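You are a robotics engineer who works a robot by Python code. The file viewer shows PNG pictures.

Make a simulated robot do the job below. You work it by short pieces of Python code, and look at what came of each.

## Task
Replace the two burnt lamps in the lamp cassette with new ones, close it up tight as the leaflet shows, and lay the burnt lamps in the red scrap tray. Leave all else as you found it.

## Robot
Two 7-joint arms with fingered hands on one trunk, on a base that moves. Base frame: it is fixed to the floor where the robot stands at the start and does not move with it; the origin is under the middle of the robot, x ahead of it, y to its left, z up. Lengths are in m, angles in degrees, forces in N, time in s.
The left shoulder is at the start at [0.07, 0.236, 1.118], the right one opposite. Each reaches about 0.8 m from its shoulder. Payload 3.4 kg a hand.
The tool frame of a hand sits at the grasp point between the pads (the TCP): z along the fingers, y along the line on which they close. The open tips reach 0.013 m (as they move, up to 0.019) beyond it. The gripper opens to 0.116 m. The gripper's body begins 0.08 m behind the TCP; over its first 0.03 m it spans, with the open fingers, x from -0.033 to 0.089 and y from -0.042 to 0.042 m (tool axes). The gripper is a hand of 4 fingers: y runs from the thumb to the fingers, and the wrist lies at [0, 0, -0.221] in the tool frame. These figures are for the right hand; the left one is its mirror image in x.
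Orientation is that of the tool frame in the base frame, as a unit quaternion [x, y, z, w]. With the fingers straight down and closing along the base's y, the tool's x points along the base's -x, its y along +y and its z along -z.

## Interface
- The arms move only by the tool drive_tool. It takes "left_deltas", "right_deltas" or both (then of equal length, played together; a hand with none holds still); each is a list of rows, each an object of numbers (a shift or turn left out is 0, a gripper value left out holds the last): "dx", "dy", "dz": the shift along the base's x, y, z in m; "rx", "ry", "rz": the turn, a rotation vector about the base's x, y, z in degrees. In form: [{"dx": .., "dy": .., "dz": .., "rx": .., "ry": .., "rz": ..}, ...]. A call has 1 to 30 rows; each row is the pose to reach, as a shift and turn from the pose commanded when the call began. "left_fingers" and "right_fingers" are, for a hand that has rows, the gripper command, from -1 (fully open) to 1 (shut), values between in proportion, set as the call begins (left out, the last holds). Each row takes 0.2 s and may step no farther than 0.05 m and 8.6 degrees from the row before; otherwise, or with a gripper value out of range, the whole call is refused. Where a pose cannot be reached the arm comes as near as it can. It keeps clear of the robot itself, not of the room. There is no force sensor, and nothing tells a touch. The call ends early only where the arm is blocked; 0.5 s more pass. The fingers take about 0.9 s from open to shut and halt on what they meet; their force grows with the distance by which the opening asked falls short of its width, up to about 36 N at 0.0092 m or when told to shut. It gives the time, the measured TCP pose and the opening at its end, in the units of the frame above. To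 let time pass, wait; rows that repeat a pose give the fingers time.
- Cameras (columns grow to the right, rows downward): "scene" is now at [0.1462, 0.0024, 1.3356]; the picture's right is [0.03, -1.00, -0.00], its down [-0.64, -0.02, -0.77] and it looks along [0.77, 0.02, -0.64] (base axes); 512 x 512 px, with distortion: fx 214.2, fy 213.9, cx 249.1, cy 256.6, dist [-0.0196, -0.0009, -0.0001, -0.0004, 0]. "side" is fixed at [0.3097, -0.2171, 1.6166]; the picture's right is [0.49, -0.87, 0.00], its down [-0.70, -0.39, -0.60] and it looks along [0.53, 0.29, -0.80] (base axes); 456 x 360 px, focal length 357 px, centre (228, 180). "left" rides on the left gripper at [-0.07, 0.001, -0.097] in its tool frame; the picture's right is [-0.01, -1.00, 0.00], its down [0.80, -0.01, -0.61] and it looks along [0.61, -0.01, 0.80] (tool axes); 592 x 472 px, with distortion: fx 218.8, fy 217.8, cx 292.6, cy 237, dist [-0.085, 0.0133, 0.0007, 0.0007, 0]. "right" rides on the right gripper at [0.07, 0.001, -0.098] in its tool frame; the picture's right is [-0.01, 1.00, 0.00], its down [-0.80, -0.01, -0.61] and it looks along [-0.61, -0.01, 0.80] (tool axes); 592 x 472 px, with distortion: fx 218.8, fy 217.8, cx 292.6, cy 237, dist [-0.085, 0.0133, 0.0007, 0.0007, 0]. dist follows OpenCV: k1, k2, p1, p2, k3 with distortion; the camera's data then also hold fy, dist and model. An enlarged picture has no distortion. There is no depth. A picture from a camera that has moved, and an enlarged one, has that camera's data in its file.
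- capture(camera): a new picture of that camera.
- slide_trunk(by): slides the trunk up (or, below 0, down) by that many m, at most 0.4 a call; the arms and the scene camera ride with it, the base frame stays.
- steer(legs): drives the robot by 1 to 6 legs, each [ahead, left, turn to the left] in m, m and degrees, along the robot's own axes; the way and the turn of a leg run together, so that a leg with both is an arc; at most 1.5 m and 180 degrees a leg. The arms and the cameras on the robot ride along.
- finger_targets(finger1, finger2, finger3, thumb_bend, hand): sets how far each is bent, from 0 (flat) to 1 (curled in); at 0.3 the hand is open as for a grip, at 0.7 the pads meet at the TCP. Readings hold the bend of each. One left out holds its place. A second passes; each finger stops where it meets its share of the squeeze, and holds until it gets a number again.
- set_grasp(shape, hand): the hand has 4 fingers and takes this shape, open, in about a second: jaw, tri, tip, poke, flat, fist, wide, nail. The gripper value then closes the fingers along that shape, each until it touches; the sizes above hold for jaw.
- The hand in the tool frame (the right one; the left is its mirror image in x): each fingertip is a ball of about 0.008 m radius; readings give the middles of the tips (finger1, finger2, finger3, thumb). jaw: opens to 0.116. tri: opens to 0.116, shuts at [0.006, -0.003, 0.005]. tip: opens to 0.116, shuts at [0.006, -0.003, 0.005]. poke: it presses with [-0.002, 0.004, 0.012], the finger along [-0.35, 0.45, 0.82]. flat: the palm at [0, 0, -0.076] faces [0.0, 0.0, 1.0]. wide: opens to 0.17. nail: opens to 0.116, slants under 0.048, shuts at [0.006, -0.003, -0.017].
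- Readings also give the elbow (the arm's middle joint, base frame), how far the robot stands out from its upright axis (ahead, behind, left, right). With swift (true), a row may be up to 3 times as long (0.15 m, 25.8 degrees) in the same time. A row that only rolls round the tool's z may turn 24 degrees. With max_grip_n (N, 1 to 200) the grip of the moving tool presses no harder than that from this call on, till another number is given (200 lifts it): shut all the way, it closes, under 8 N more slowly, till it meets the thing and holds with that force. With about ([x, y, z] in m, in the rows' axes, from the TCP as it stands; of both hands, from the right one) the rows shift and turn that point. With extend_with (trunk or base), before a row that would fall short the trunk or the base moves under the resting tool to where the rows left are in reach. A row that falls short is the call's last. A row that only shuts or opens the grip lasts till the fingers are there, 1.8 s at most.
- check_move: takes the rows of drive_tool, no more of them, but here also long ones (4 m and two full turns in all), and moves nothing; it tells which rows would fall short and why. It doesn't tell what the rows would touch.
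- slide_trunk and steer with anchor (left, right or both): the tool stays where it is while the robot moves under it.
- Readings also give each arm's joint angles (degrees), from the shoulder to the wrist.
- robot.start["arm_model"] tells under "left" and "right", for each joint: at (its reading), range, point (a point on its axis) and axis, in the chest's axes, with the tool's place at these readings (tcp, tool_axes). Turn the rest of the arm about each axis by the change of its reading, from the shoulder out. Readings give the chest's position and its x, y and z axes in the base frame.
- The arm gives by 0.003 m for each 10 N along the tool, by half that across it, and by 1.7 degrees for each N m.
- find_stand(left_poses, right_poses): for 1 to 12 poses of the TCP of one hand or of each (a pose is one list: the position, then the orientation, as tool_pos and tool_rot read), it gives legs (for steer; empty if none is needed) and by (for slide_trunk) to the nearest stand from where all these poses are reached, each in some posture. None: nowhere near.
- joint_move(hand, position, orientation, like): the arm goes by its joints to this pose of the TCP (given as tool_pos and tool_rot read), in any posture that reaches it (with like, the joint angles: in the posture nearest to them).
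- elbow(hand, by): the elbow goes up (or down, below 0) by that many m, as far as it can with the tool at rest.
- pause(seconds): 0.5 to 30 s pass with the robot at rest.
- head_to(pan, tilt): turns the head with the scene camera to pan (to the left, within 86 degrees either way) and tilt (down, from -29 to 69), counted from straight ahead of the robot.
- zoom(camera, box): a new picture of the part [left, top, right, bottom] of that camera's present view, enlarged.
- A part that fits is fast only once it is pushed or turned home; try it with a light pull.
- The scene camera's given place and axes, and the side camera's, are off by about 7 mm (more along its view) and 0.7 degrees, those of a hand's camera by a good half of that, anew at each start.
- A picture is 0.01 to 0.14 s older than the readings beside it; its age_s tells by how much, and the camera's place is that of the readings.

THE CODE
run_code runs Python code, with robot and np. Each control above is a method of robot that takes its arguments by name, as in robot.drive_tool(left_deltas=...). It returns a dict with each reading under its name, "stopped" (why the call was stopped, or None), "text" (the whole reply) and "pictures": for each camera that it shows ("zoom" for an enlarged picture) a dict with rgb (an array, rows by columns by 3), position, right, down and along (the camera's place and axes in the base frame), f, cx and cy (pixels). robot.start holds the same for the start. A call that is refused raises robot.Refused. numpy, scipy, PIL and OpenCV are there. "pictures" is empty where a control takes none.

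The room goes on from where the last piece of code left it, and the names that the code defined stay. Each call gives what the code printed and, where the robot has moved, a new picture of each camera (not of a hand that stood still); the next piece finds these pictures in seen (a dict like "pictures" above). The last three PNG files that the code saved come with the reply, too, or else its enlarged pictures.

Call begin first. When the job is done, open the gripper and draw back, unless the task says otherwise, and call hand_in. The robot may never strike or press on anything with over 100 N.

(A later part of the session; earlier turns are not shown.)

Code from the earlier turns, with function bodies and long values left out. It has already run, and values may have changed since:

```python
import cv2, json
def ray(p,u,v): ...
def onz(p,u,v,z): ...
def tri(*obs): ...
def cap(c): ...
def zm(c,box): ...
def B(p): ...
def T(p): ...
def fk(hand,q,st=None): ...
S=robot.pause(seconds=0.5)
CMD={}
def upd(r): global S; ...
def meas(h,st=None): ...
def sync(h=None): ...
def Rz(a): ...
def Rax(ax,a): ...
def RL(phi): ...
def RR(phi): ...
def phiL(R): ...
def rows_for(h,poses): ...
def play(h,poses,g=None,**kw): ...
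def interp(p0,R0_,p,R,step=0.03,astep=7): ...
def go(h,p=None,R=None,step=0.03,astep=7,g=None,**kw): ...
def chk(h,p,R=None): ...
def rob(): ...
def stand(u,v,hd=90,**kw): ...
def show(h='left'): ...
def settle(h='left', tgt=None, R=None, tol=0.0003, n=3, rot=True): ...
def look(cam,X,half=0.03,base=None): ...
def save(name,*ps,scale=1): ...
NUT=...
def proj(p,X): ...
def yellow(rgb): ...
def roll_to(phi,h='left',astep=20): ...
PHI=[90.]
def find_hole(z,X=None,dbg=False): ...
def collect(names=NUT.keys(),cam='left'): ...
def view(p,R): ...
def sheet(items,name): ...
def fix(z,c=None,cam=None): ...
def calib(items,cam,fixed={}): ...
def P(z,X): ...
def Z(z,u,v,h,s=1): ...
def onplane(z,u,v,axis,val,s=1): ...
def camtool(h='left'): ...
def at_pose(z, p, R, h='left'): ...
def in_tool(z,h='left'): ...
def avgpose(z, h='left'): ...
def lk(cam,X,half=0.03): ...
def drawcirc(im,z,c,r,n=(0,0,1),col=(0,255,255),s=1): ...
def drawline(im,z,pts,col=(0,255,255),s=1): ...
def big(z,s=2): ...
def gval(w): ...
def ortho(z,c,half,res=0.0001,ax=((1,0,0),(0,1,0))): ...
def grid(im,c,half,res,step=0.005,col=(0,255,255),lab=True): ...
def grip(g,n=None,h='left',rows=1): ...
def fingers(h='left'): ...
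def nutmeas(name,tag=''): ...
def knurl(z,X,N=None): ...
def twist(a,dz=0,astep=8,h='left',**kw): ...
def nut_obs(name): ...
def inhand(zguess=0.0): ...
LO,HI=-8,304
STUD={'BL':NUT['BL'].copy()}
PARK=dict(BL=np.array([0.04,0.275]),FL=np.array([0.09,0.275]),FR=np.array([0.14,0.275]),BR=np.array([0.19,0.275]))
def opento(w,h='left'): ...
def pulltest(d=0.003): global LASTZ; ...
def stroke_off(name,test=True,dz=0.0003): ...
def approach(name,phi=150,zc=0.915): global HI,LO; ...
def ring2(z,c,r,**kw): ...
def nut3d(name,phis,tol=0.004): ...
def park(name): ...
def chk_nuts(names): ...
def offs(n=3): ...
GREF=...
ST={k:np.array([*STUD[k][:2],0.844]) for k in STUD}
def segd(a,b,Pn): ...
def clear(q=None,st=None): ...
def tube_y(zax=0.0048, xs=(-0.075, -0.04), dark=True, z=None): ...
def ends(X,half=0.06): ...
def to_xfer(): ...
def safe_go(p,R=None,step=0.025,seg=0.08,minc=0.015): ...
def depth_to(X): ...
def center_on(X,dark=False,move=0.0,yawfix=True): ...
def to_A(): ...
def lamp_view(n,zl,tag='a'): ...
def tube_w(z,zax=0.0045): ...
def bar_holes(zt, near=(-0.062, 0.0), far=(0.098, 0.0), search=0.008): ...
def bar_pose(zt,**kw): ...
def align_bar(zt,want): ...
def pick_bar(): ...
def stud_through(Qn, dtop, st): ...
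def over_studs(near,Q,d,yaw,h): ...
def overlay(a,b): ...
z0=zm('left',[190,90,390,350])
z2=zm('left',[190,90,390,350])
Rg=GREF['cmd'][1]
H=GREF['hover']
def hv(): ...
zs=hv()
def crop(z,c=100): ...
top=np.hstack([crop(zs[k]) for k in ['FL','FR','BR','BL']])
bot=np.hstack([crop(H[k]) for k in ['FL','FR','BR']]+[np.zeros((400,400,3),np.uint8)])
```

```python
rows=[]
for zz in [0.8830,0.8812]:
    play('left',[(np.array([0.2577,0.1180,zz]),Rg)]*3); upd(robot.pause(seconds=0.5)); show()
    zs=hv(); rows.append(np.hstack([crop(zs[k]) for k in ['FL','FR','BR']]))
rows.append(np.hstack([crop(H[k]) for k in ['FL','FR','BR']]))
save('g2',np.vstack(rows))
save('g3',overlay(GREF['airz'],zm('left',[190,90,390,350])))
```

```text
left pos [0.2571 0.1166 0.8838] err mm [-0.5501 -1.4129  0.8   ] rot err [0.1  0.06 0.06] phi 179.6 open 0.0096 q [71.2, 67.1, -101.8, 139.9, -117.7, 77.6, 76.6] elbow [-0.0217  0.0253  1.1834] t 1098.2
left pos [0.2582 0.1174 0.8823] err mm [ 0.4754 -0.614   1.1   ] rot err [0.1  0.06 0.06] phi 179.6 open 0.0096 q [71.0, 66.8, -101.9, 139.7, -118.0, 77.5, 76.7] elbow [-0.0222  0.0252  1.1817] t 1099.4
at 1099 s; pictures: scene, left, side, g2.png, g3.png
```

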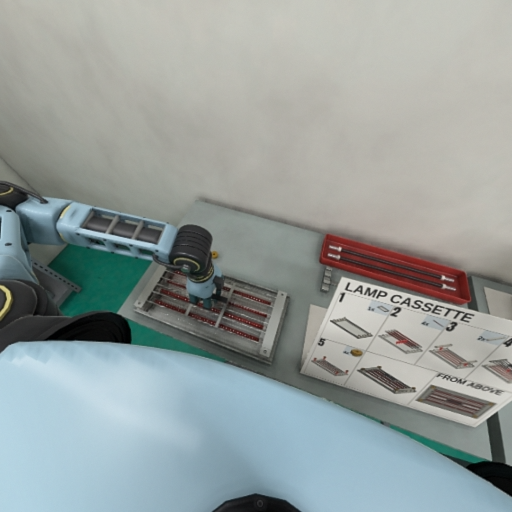

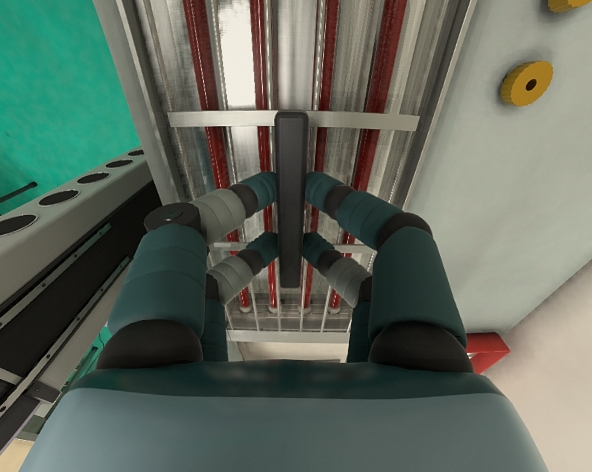

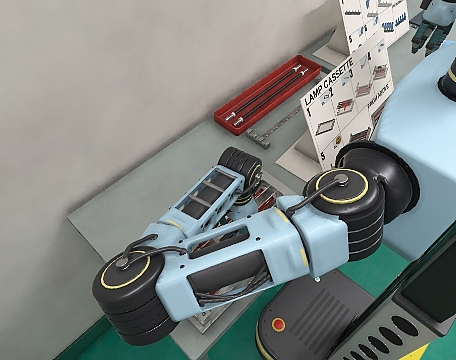

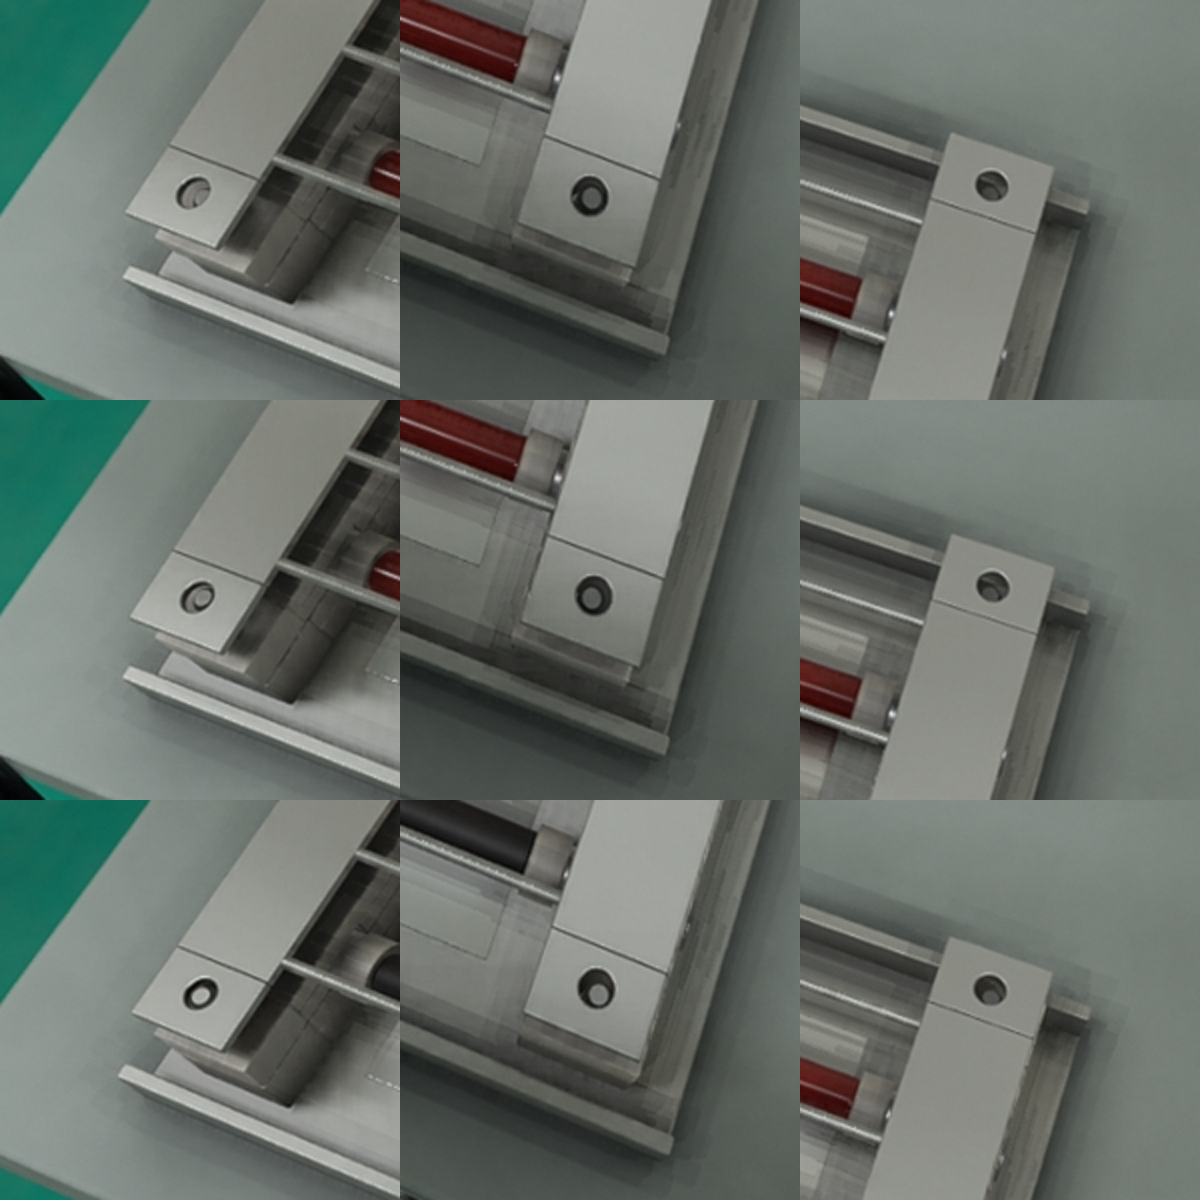

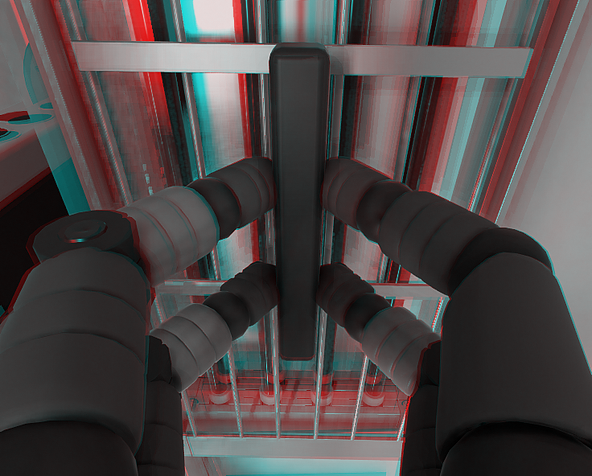

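```python
rows=[];ov=[]
for zz in [0.8785,0.8755]:
    go('left',[0.2579,0.1183,zz],step=0.001); upd(robot.pause(seconds=0.5)); show()
    zs=hv(); rows.append(np.hstack([crop(zs[k]) for k in ['FL','FR','BR']])); ov.append(overlay(z2,zm('left',[190,90,390,350])))
save('g4',np.vstack(rows))
save('g5',*ov)
```

```text
left pos [0.2591 0.1184 0.8799] err mm [1.2482 0.0778 1.4   ] rot err [0.1  0.06 0.06] phi 179.6 open 0.0096 q [70.7, 66.6, -102.1, 139.2, -118.4, 77.2, 76.7] elbow [-0.0208  0.0247  1.1822] t 1100.9
left pos [0.2577 0.1198 0.8756] err mm [-0.165   1.4537  0.1   ] rot err [0.1  0.06 0.06] phi 179.6 open 0.0096 q [70.2, 66.3, -102.3, 138.8, -119.0, 76.8, 76.7] elbow [-0.0212  0.0291  1.1789] t 1102.4
at 1102 s; pictures: scene, left, side, g4.png, g5.png
```

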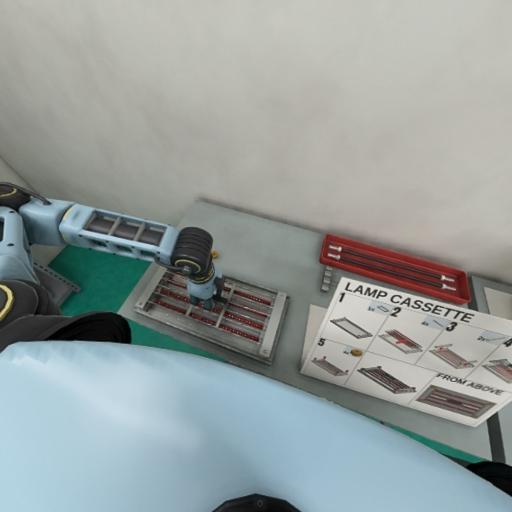

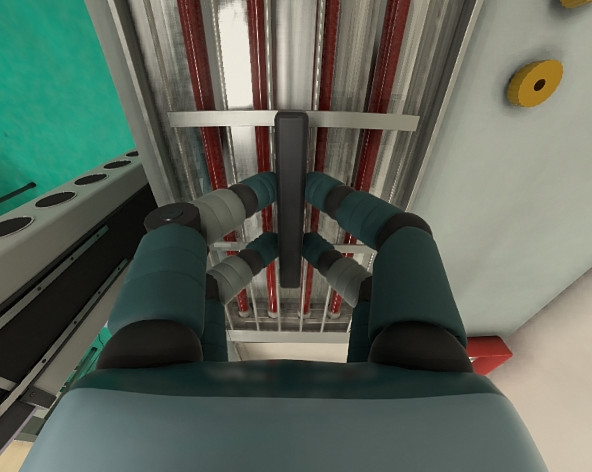

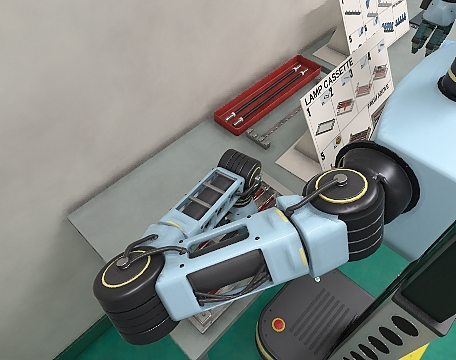

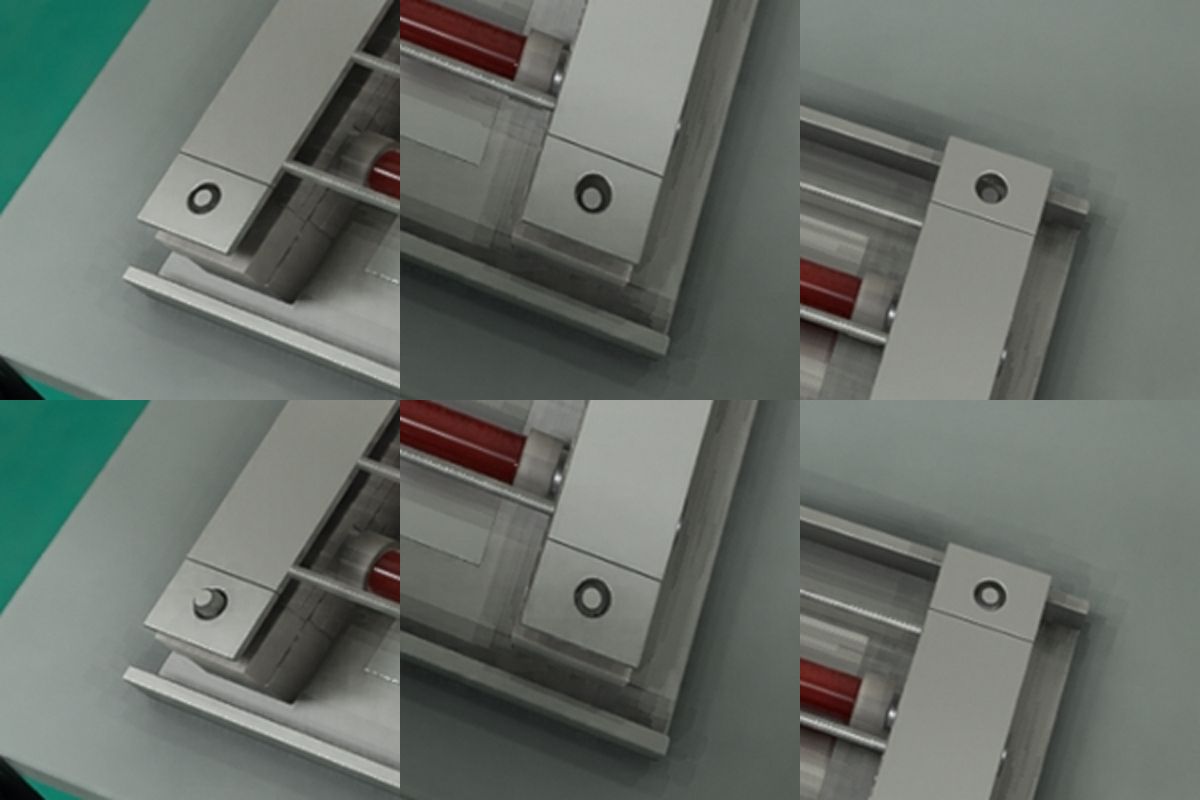

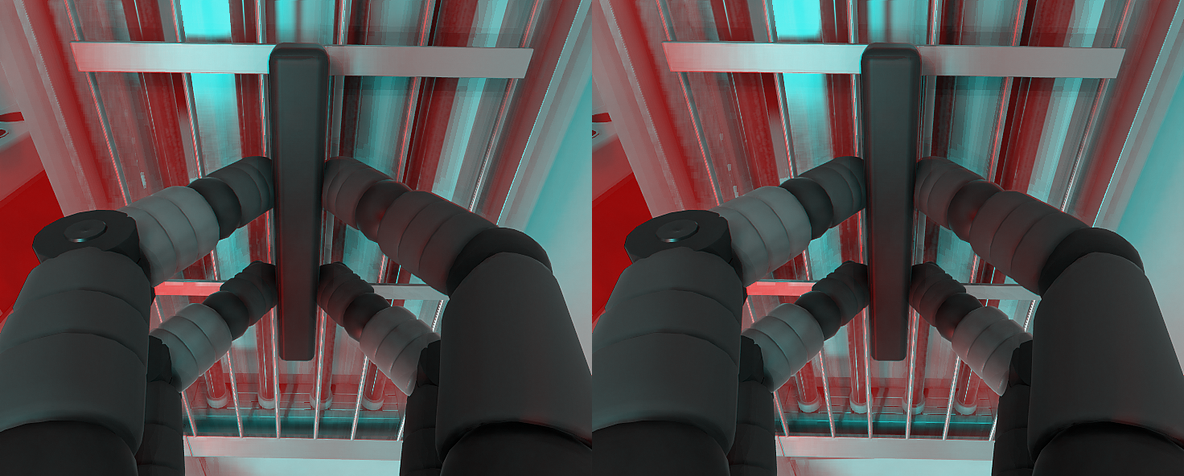

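```python
rows=[];ov=[]
for zz in [0.8715,0.8685,0.8670]:
    go('left',[0.2579,0.1183,zz],step=0.001); upd(robot.pause(seconds=0.5)); show()
    zs=hv(); rows.append(np.hstack([crop(zs[k]) for k in ['FL','FR','BR']])); ov.append(overlay(z2,zm('left',[190,90,390,350])))
save('g6',np.vstack(rows))
save('g7',*ov)
```

```text
left pos [0.2603 0.1176 0.8725] err mm [ 2.4065 -0.7457  1.    ] rot err [0.1  0.06 0.06] phi 179.6 open 0.0097 q [70.8, 65.8, -104.0, 138.4, -119.7, 76.0, 77.2] elbow [-0.0185  0.0299  1.1806] t 1104.0
left pos [0.2597 0.1172 0.8688] err mm [ 1.7841 -1.1233  0.3   ] rot err [0.1  0.06 0.06] phi 179.6 open 0.0097 q [70.3, 65.5, -104.2, 137.9, -120.4, 75.6, 77.3] elbow [-0.0166  0.0311  1.1812] t 1105.6
left pos [0.2588 0.1181 0.8673] err mm [ 0.9151 -0.2206  0.3   ] rot err [0.1  0.06 0.17] phi 179.7 open 0.0098 q [70.2, 65.5, -104.2, 137.6, -120.3, 75.5, 77.1] elbow [-0.0166  0.0311  1.1812] t 1106.6
at 1107 s; pictures: scene, left, side, g6.png, g7.png
```

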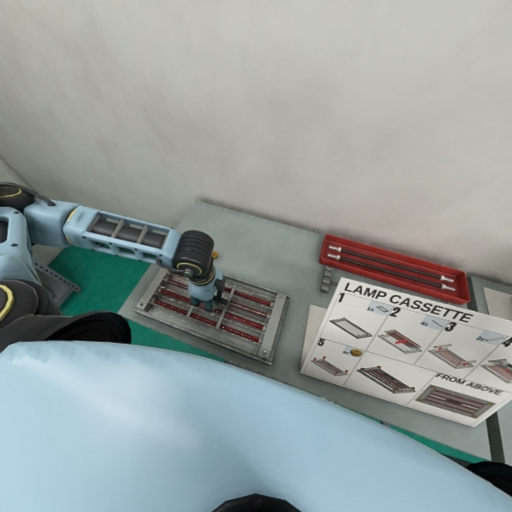

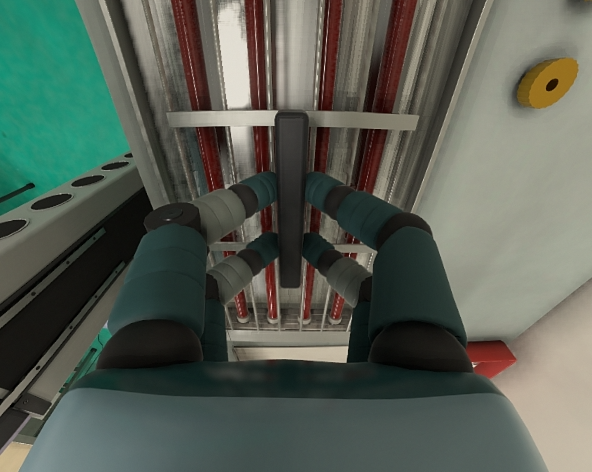

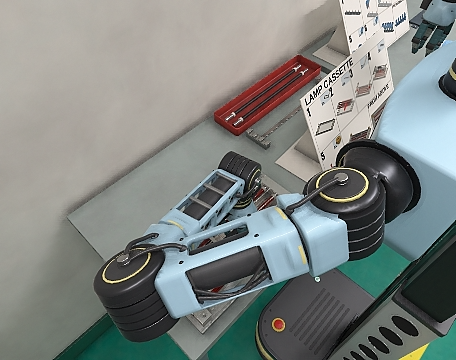

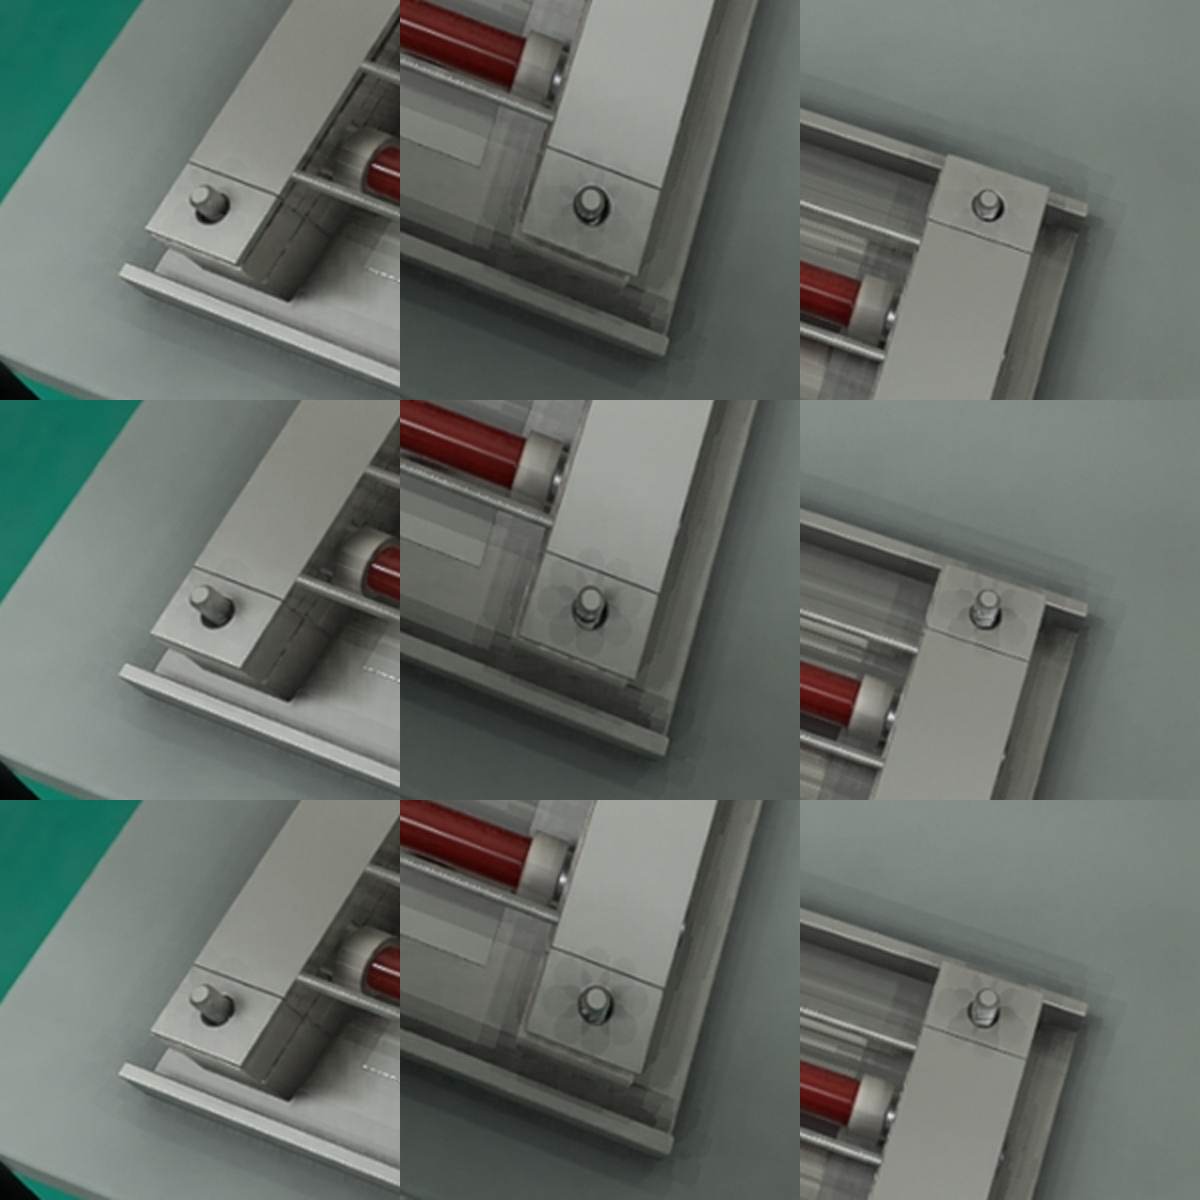

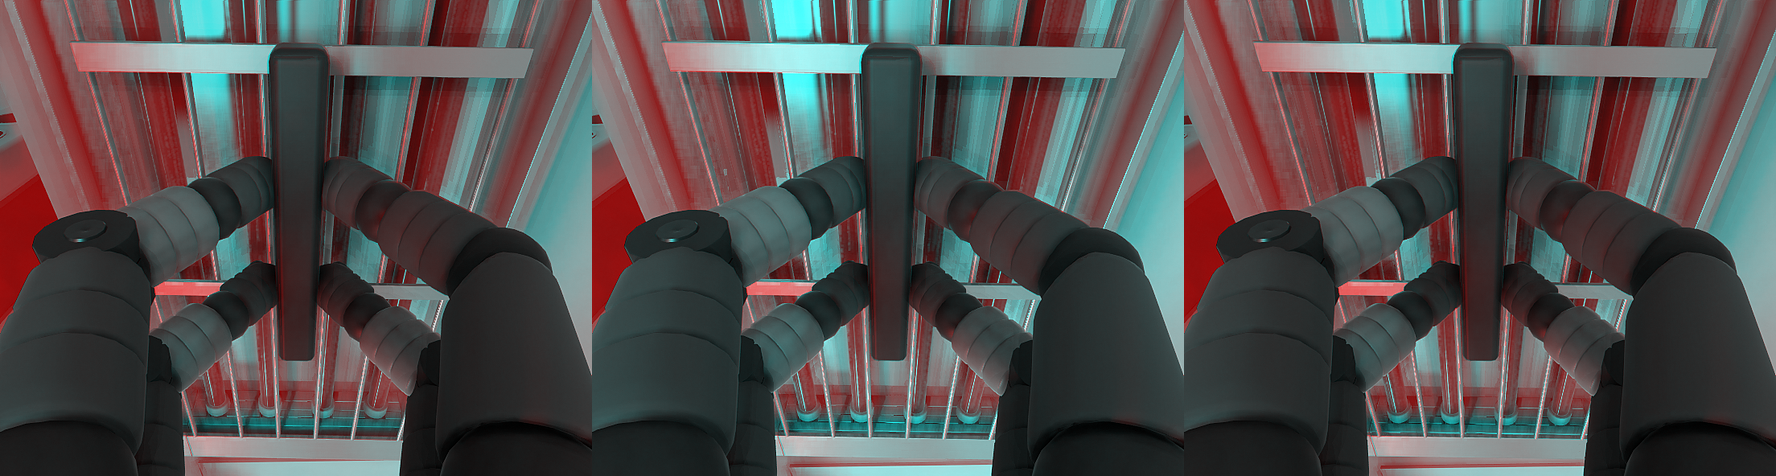

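```python
opento(0.04); go('left',[0.258,0.1183,0.905],step=0.008)
go('left',[0.25,0.25,0.93],step=0.02); upd(robot.pause(seconds=0.5)); show()
zs=hv(); save('g8',np.hstack([crop(zs[k]) for k in ['FL','BL','FR','BR']]))
print(ST,STUD,NUT,PARK)
```

```text
left pos [0.2507 0.2481 0.9322] err mm [ 0.7321 -1.9469  2.2   ] rot err [0.1  0.06 0.06] phi 179.6 open 0.0407 q [80.0, 56.9, -93.6, 115.5, -100.5, 81.6, 59.5] elbow [0.0047 0.0731 1.2047] t 1112.1
{'BL': array([0.0724, 0.2001, 0.844 ]), 'FL': array([0.0713, 0.0399, 0.844 ]), 'BR': array([0.4423, 0.1974, 0.844 ]), 'FR': array([0.441 , 0.0379, 0.844 ])} {'BL': array([0.0724, 0.2001, 0.8535]), 'FL': array([0.0713, 0.0399, 0.8533]), 'BR': array([0.4423, 0.1974, 0.8529]), 'FR': array([0.441 , 0.0379, 0.8523])} {'FL': array([0.0713, 0.0399, 0.8533]), 'BL': array([0.0724, 0.2001, 0.8535]), 'FR': array([0.441 , 0.0379, 0.8523]), 'BR': array([0.4423, 0.1974, 0.8529]), 'pBL': array([0.0371, 0.2756, 0.8148]), 'pFL': array([0.0911, 0.2765, 0.8149]), 'pBR': array([0.1888, 0.2764, 0.8139]), 'pFR': array([0.1406, 0.2766, 0.8155])} {'BL': array([0.04 , 0.275]), 'FL': array([0.09 , 0.275]), 'FR': array([0.14 , 0.275]), 'BR': array([0.19 , 0.275])}
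at 1112 s; pictures: scene, left, side, g8.png
```

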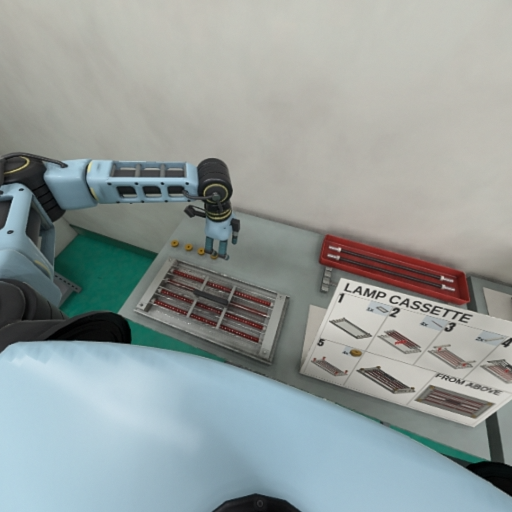

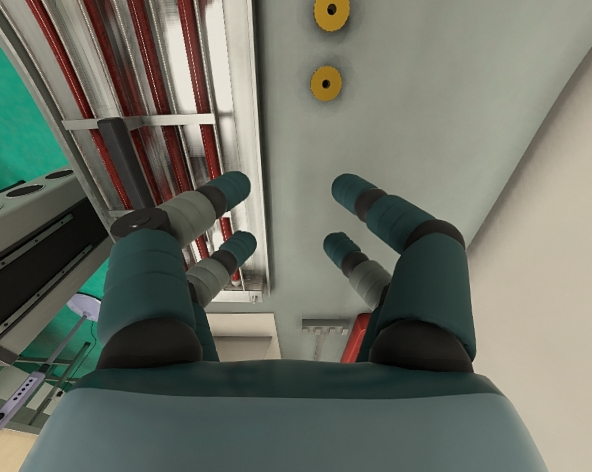

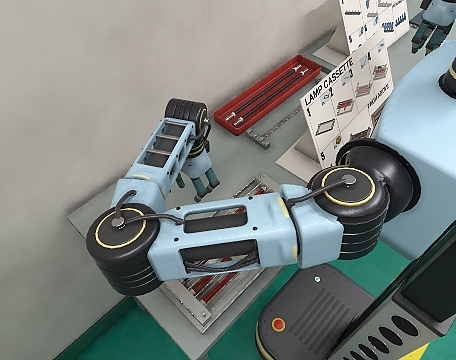

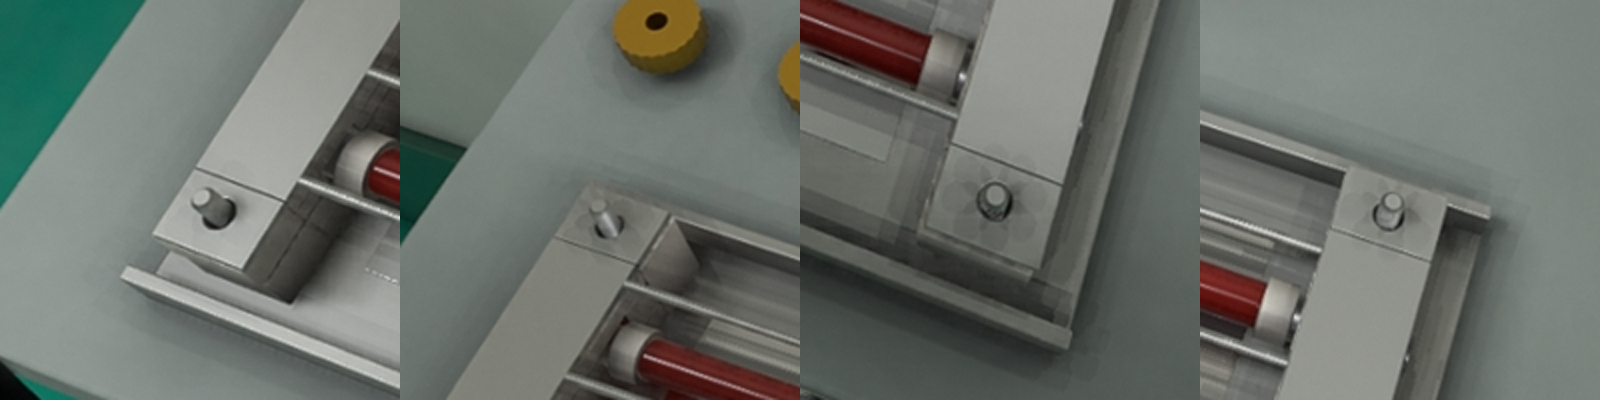

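```python
a=zm('scene',[300,325,400,425]); b=zm('scene',[400,330,512,442]); c=zm('scene',[320,270,512,400])
save('l1',a,b,c)
go('left',[0.2,0.33,0.95],step=0.02)
stand(0.42,-0.29); show(); print(S.keys())
```

```text
stand (array([ 0.4222, -0.2936]), np.float64(89.8))
left pos [0.1665 0.2048 0.9496] err mm [0. 0. 0.] rot err [0. 0. 0.] phi 179.6 open 0.0407 q [81.8, 53.1, -90.4, 95.1, -95.8, 83.5, 42.3] elbow [-0.0135 -0.0383  1.2115] t 1116.4
dict_keys(['stopped', 'text', 'time_s', 'left_tool_pos', 'left_tool_rot', 'left_opening', 'left_shape', 'left_bend', 'left_fingertips', 'left_joint angles', 'left_elbow', 'right_tool_pos', 'right_tool_rot', 'right_opening', 'right_shape', 'right_bend', 'right_fingertips', 'right_joint angles', 'right_elbow', 'trunk travel left (down, up)', 'robot x, y, heading', 'stands out', 'chest position', 'chest axes', 'head pan, tilt', 'pictures'])
at 1116 s; pictures: scene, right, left, side, l1.png
```

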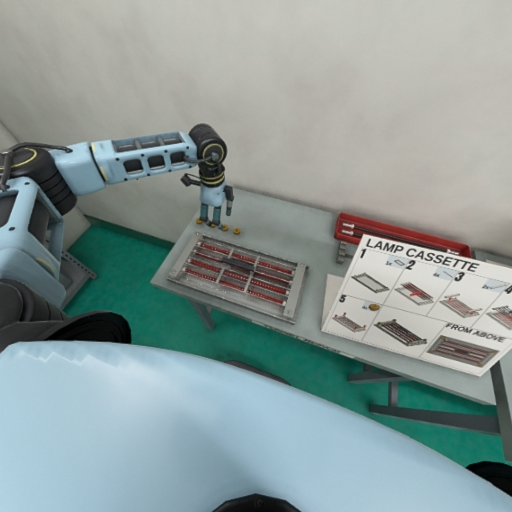

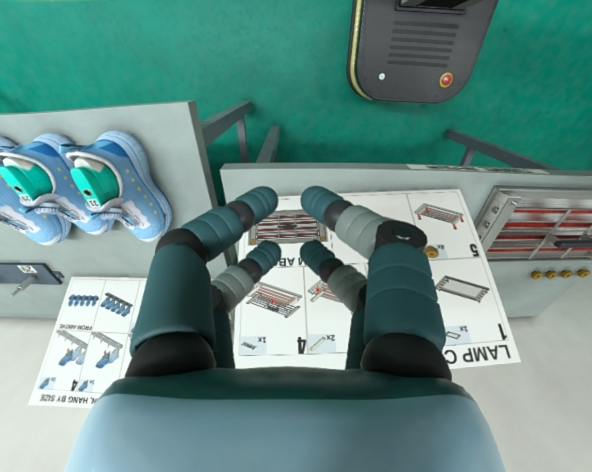

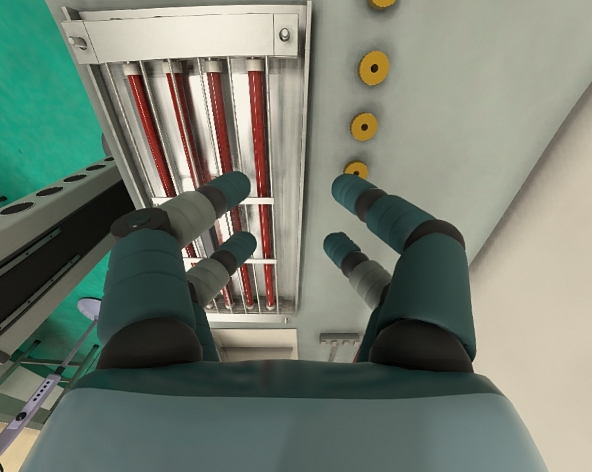

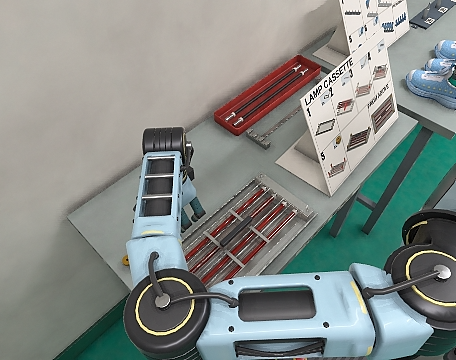

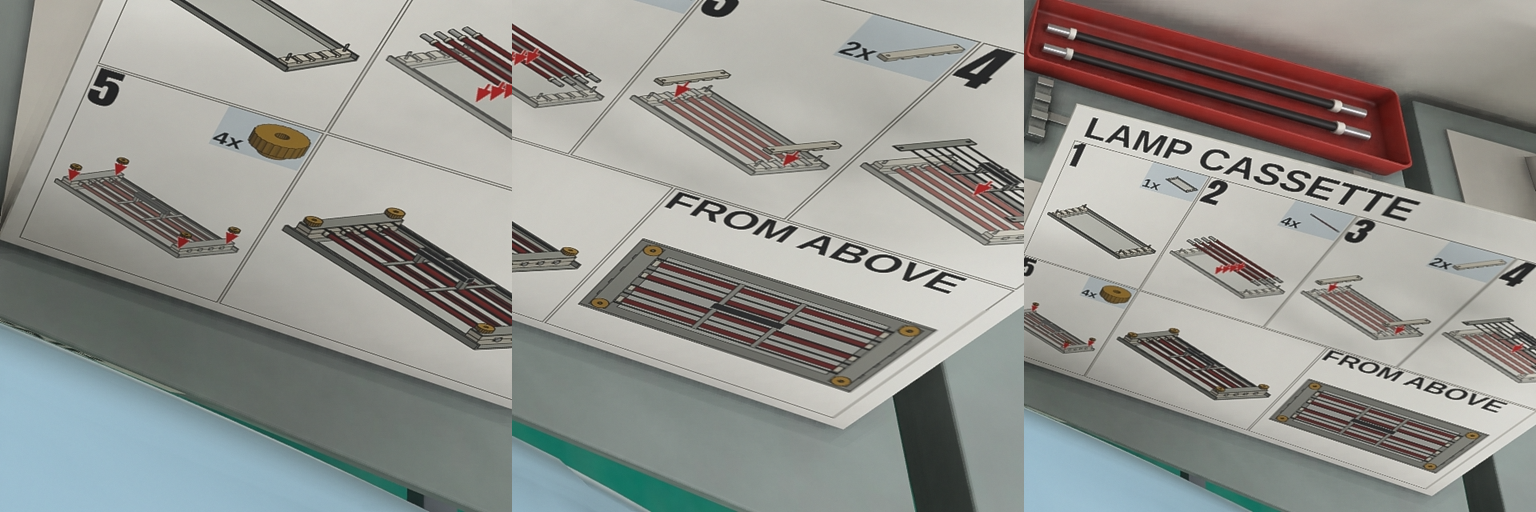

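```python
a=zm('right',[395,140,505,200]); a=np.ascontiguousarray(a['rgb'][::-1,::-1]); b=zm('scene',[280,310,370,380]); save('l2',a,b)
approach('pBL',phi=150)
X,off=nut3d('pBL',[150,60,240]); NUT['pBL']=X; OFF=off
```

```text
range 16 328
left pos [0.0371 0.2747 0.8388] err mm [ 0.0399 -0.8645 -1.0311] rot err [ 0.11 -0.01 -0.24] phi 149.8 open 0.0349 q [70.5, 42.4, -89.4, 50.3, -93.1, 71.0, -21.5] elbow [ 0.0223 -0.0132  1.162 ] t 1122.5
pBL 3d [0.0368 0.2751 0.8144] res [0.4 0.1 0.3] sc [0.82, 0.77, 0.76] meas-cmd [-0.5  0.8 -0. ] nut-tcp [  0.2  -1.2 -25.5]
at 1128 s; pictures: scene, left, side, l2.png
```

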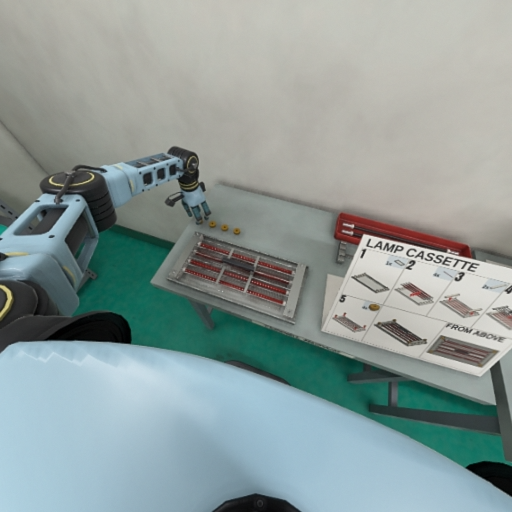

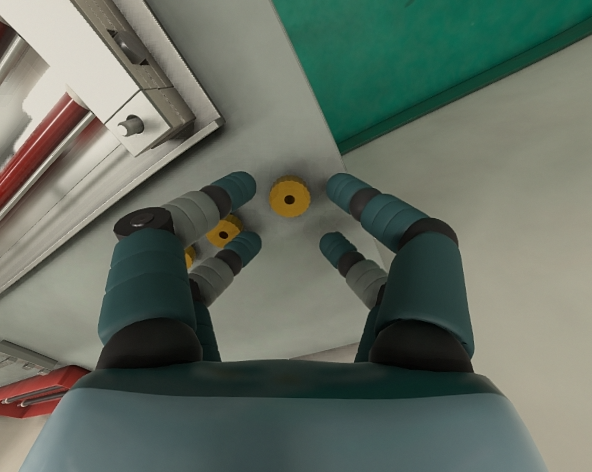

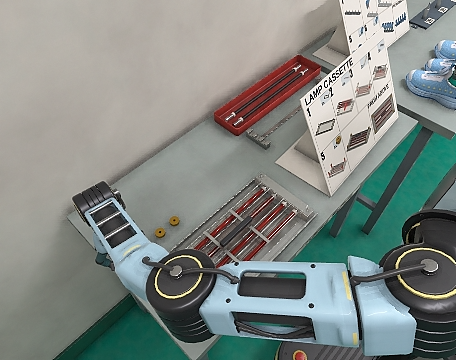

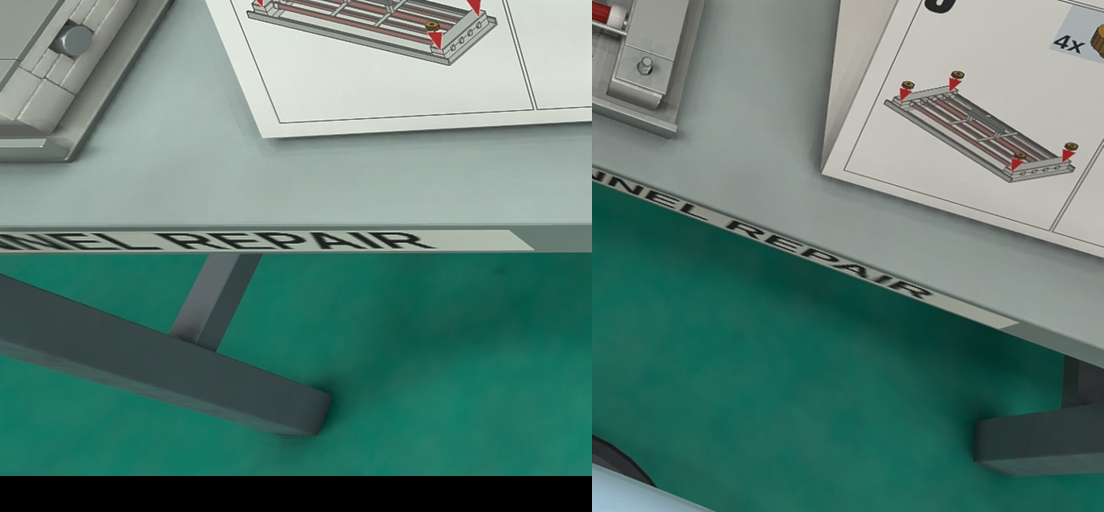

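```python
def picknut(name,X,off):
    twist(90-PHI[0],astep=22); R=CMD['left'][1]
    tgt=np.array([X[0],X[1],0.8156])-off
    go('left',tgt+[0,0,0.01],step=0.008); go('left',tgt,step=0.003); play('left',[CMD['left']]*2); upd(robot.pause(seconds=0.5))
    b=inhand(); print('before grip',b[0][:2].round(2),round(b[1],2))
    if np.hypot(*b[0][:2])>1.5 and b[1]>0.4:
        d=R@np.array([0,b[0][1],0])/1000; go('left',tgt+d); play('left',[CMD['left']]*2); b=inhand(); print('trim',b[0][:2].round(2),round(b[1],2))
    grip(1,20,rows=3); fingers(); b1=inhand(); print('gripped',b1[0][:2].round(2),round(b1[1],2))
    go('left',CMD['left'][0]+[0,0,0.012],step=0.004); b2=inhand(); print('lifted',b2[0][:2].round(2),round(b2[1],2))
    return b,b1,b2
b=picknut('pBL',X,off); save('n1',*[q[2] for q in b])
```

```text
before grip [-1.35 -0.65] 0.67
open 0.0001 bend [0.71, 0.72, 0.72, 0.7] tips [[-18.8, 4.6, 3.5], [18.7, 3.3, 4.3], [19.4, -4.1, 3.8], [-18.9, -0.7, 2.9]]
gripped [-0.75  1.05] 0.64
lifted [-0.85  0.55] 0.66
at 1137 s; pictures: scene, left, side, n1.png
```

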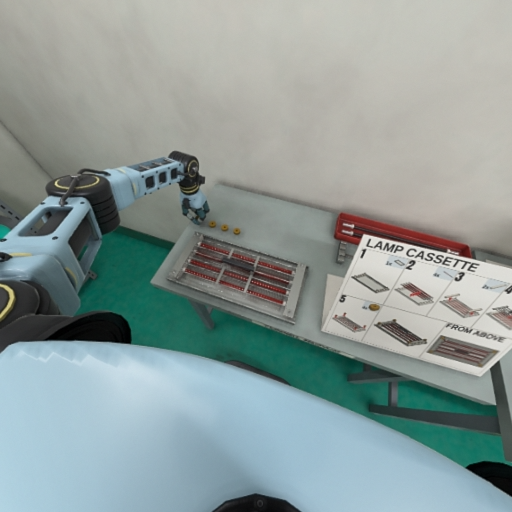

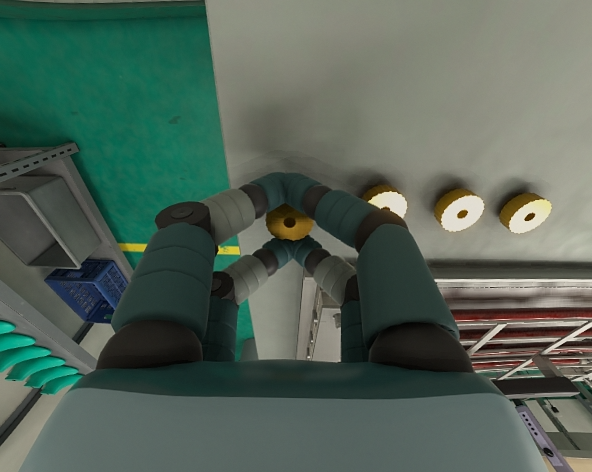

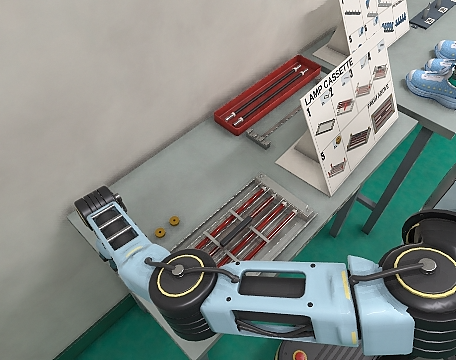

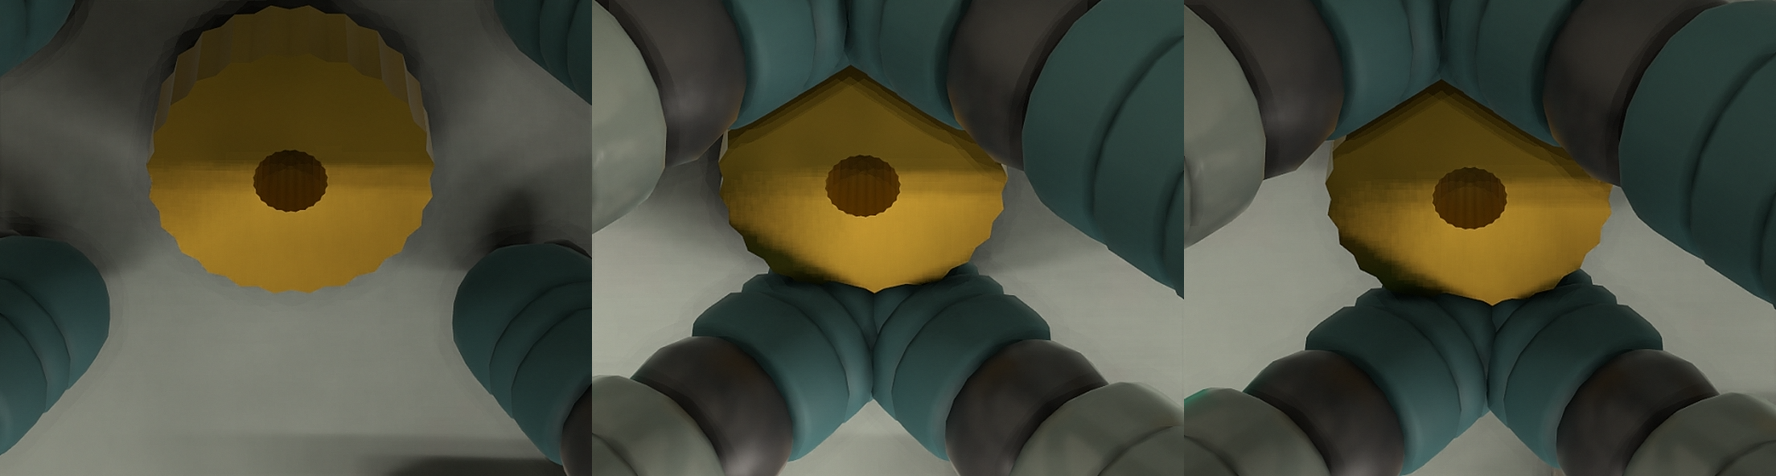

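```python
def carry(name,zc=0.925,phi=150):
    global LO,HI
    go('left',[*CMD['left'][0][:2],zc],step=0.012); twist(phi-PHI[0],astep=15)
    go('left',[*ST[name][:2],zc],step=0.02); upd(robot.pause(seconds=0.5))
    p0=PHI[0]-S['left_joint angles'][6]; LO,HI=round(p0-156),round(p0+156); print('range',LO,HI); show()
def studviews(name,phis):
    out=[]
    for phi in phis:
        if abs(phi-PHI[0])>0.1: twist(phi-PHI[0],astep=15)
        upd(robot.pause(seconds=0.5)); z=lk('left',ST[name],0.012); out.append(z)
    return out
carry('BL')
zs=studviews('BL',[60,150,240,HI])
c=np.array([*ST['BL'][:2],0.8445])
ims=[]
for z in zs:
    o=ortho(z,c,0.008,0.00004).copy(); cv2.circle(o,(200,200),int(0.0021/0.00004),(0,255,255),1); ims.append(o)
    print(((z['pose'][0]-CMD['left'][0])*1000).round(1))
save('n2',*ims); b=inhand(); print(b[:2])
```

```text
range -5 307
left pos [0.0727 0.1993 0.9267] err mm [ 0.2483 -0.7584  1.7   ] rot err [ 0.13  0.1  -0.09] phi 149.9 open 0.0001 q [80.2, 63.1, -92.3, 91.3, -94.9, 78.8, -1.0] elbow [-0.0469 -0.0778  1.2072] t 1142.7
[-1.2  0.4  0.2]
[-1.1 -0.2  0.2]
[-1.7 -0.1  0.5]
[-1.1  0.3  0.9]
(array([-0.95,  0.55,  0.  ]), 0.7013277411460876)
at 1152 s; pictures: scene, left, side, n2.png
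```

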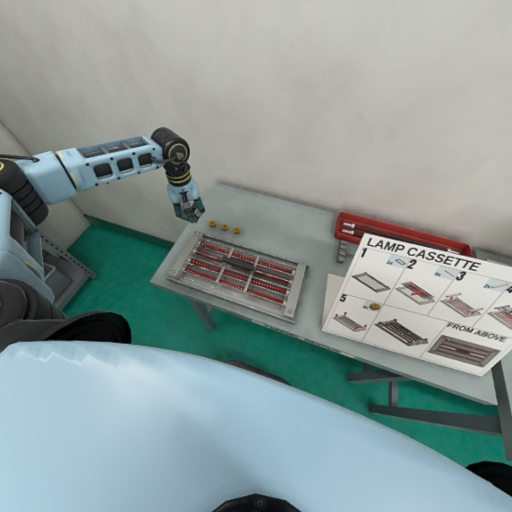

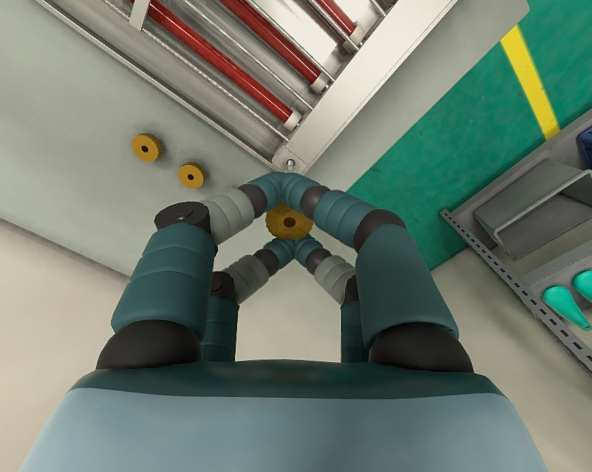

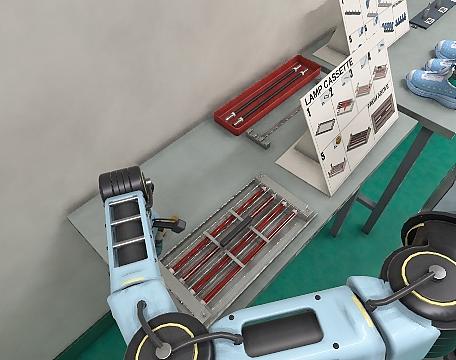

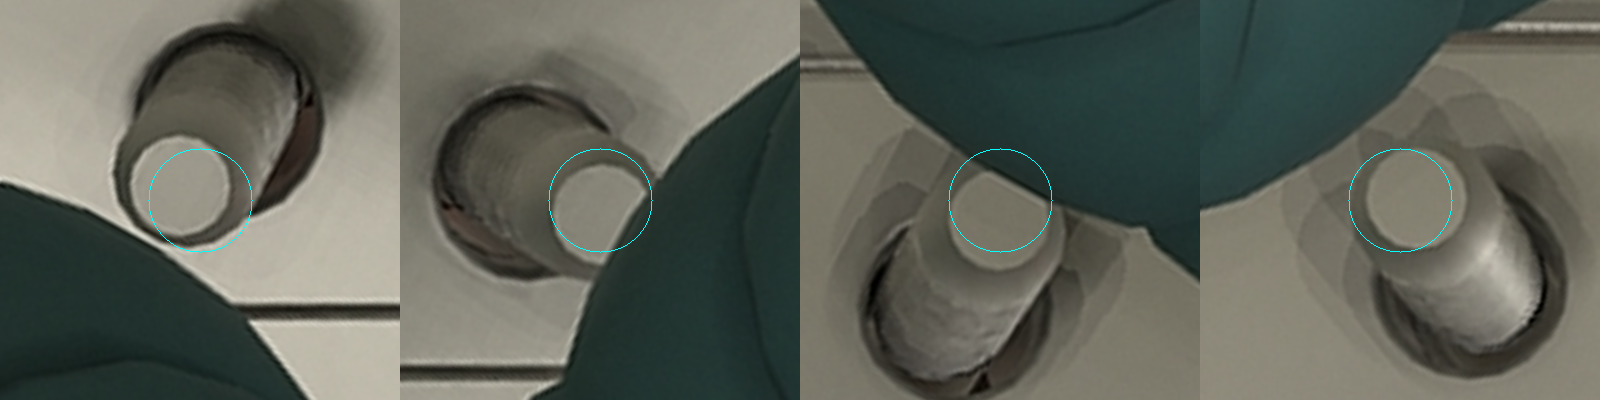

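```python
ST['BL'][:2]=[0.0724,0.2000]
def hover(name,hy,dzn=0.0012,gap=0.004):
    # hy: nut's y in the tool frame (m); dzn: nut top below TCP
    R=CMD['left'][1]; tgt=np.array([*ST[name][:2],0.8445+0.015+dzn+gap])-R@np.array([0,hy,0])
    go('left',tgt+[0,0,0.012],step=0.012); go('left',tgt,step=0.004)
    o,r=offs(3); go('left',tgt-o); play('left',[CMD['left']]*2)
    o2,r2=offs(2); print('residual',((CMD['left'][0]+o2-tgt)*1000).round(1))
    return tgt,o,o2
tgt,o,o2=hover('BL',0.00055)
save('n3',lk('scene',ST['BL']+[0,0,0.008],0.03),lk('side',ST['BL']+[0,0,0.008],0.03))
```

```text
offs [[-2.0, 1.7, 0.6], [-2.2, 0.5, -1.2], [-1.7, 0.8, -0.5]] [-0.34  0.11 -0.06]
offs [[-1.6, 0.8, 0.7], [-1.5, 0.6, -0.5]] [-0.37  0.09 -0.12]
residual [ 0.4 -0.3  0.4]
at 1161 s; pictures: scene, left, side, n3.png
```

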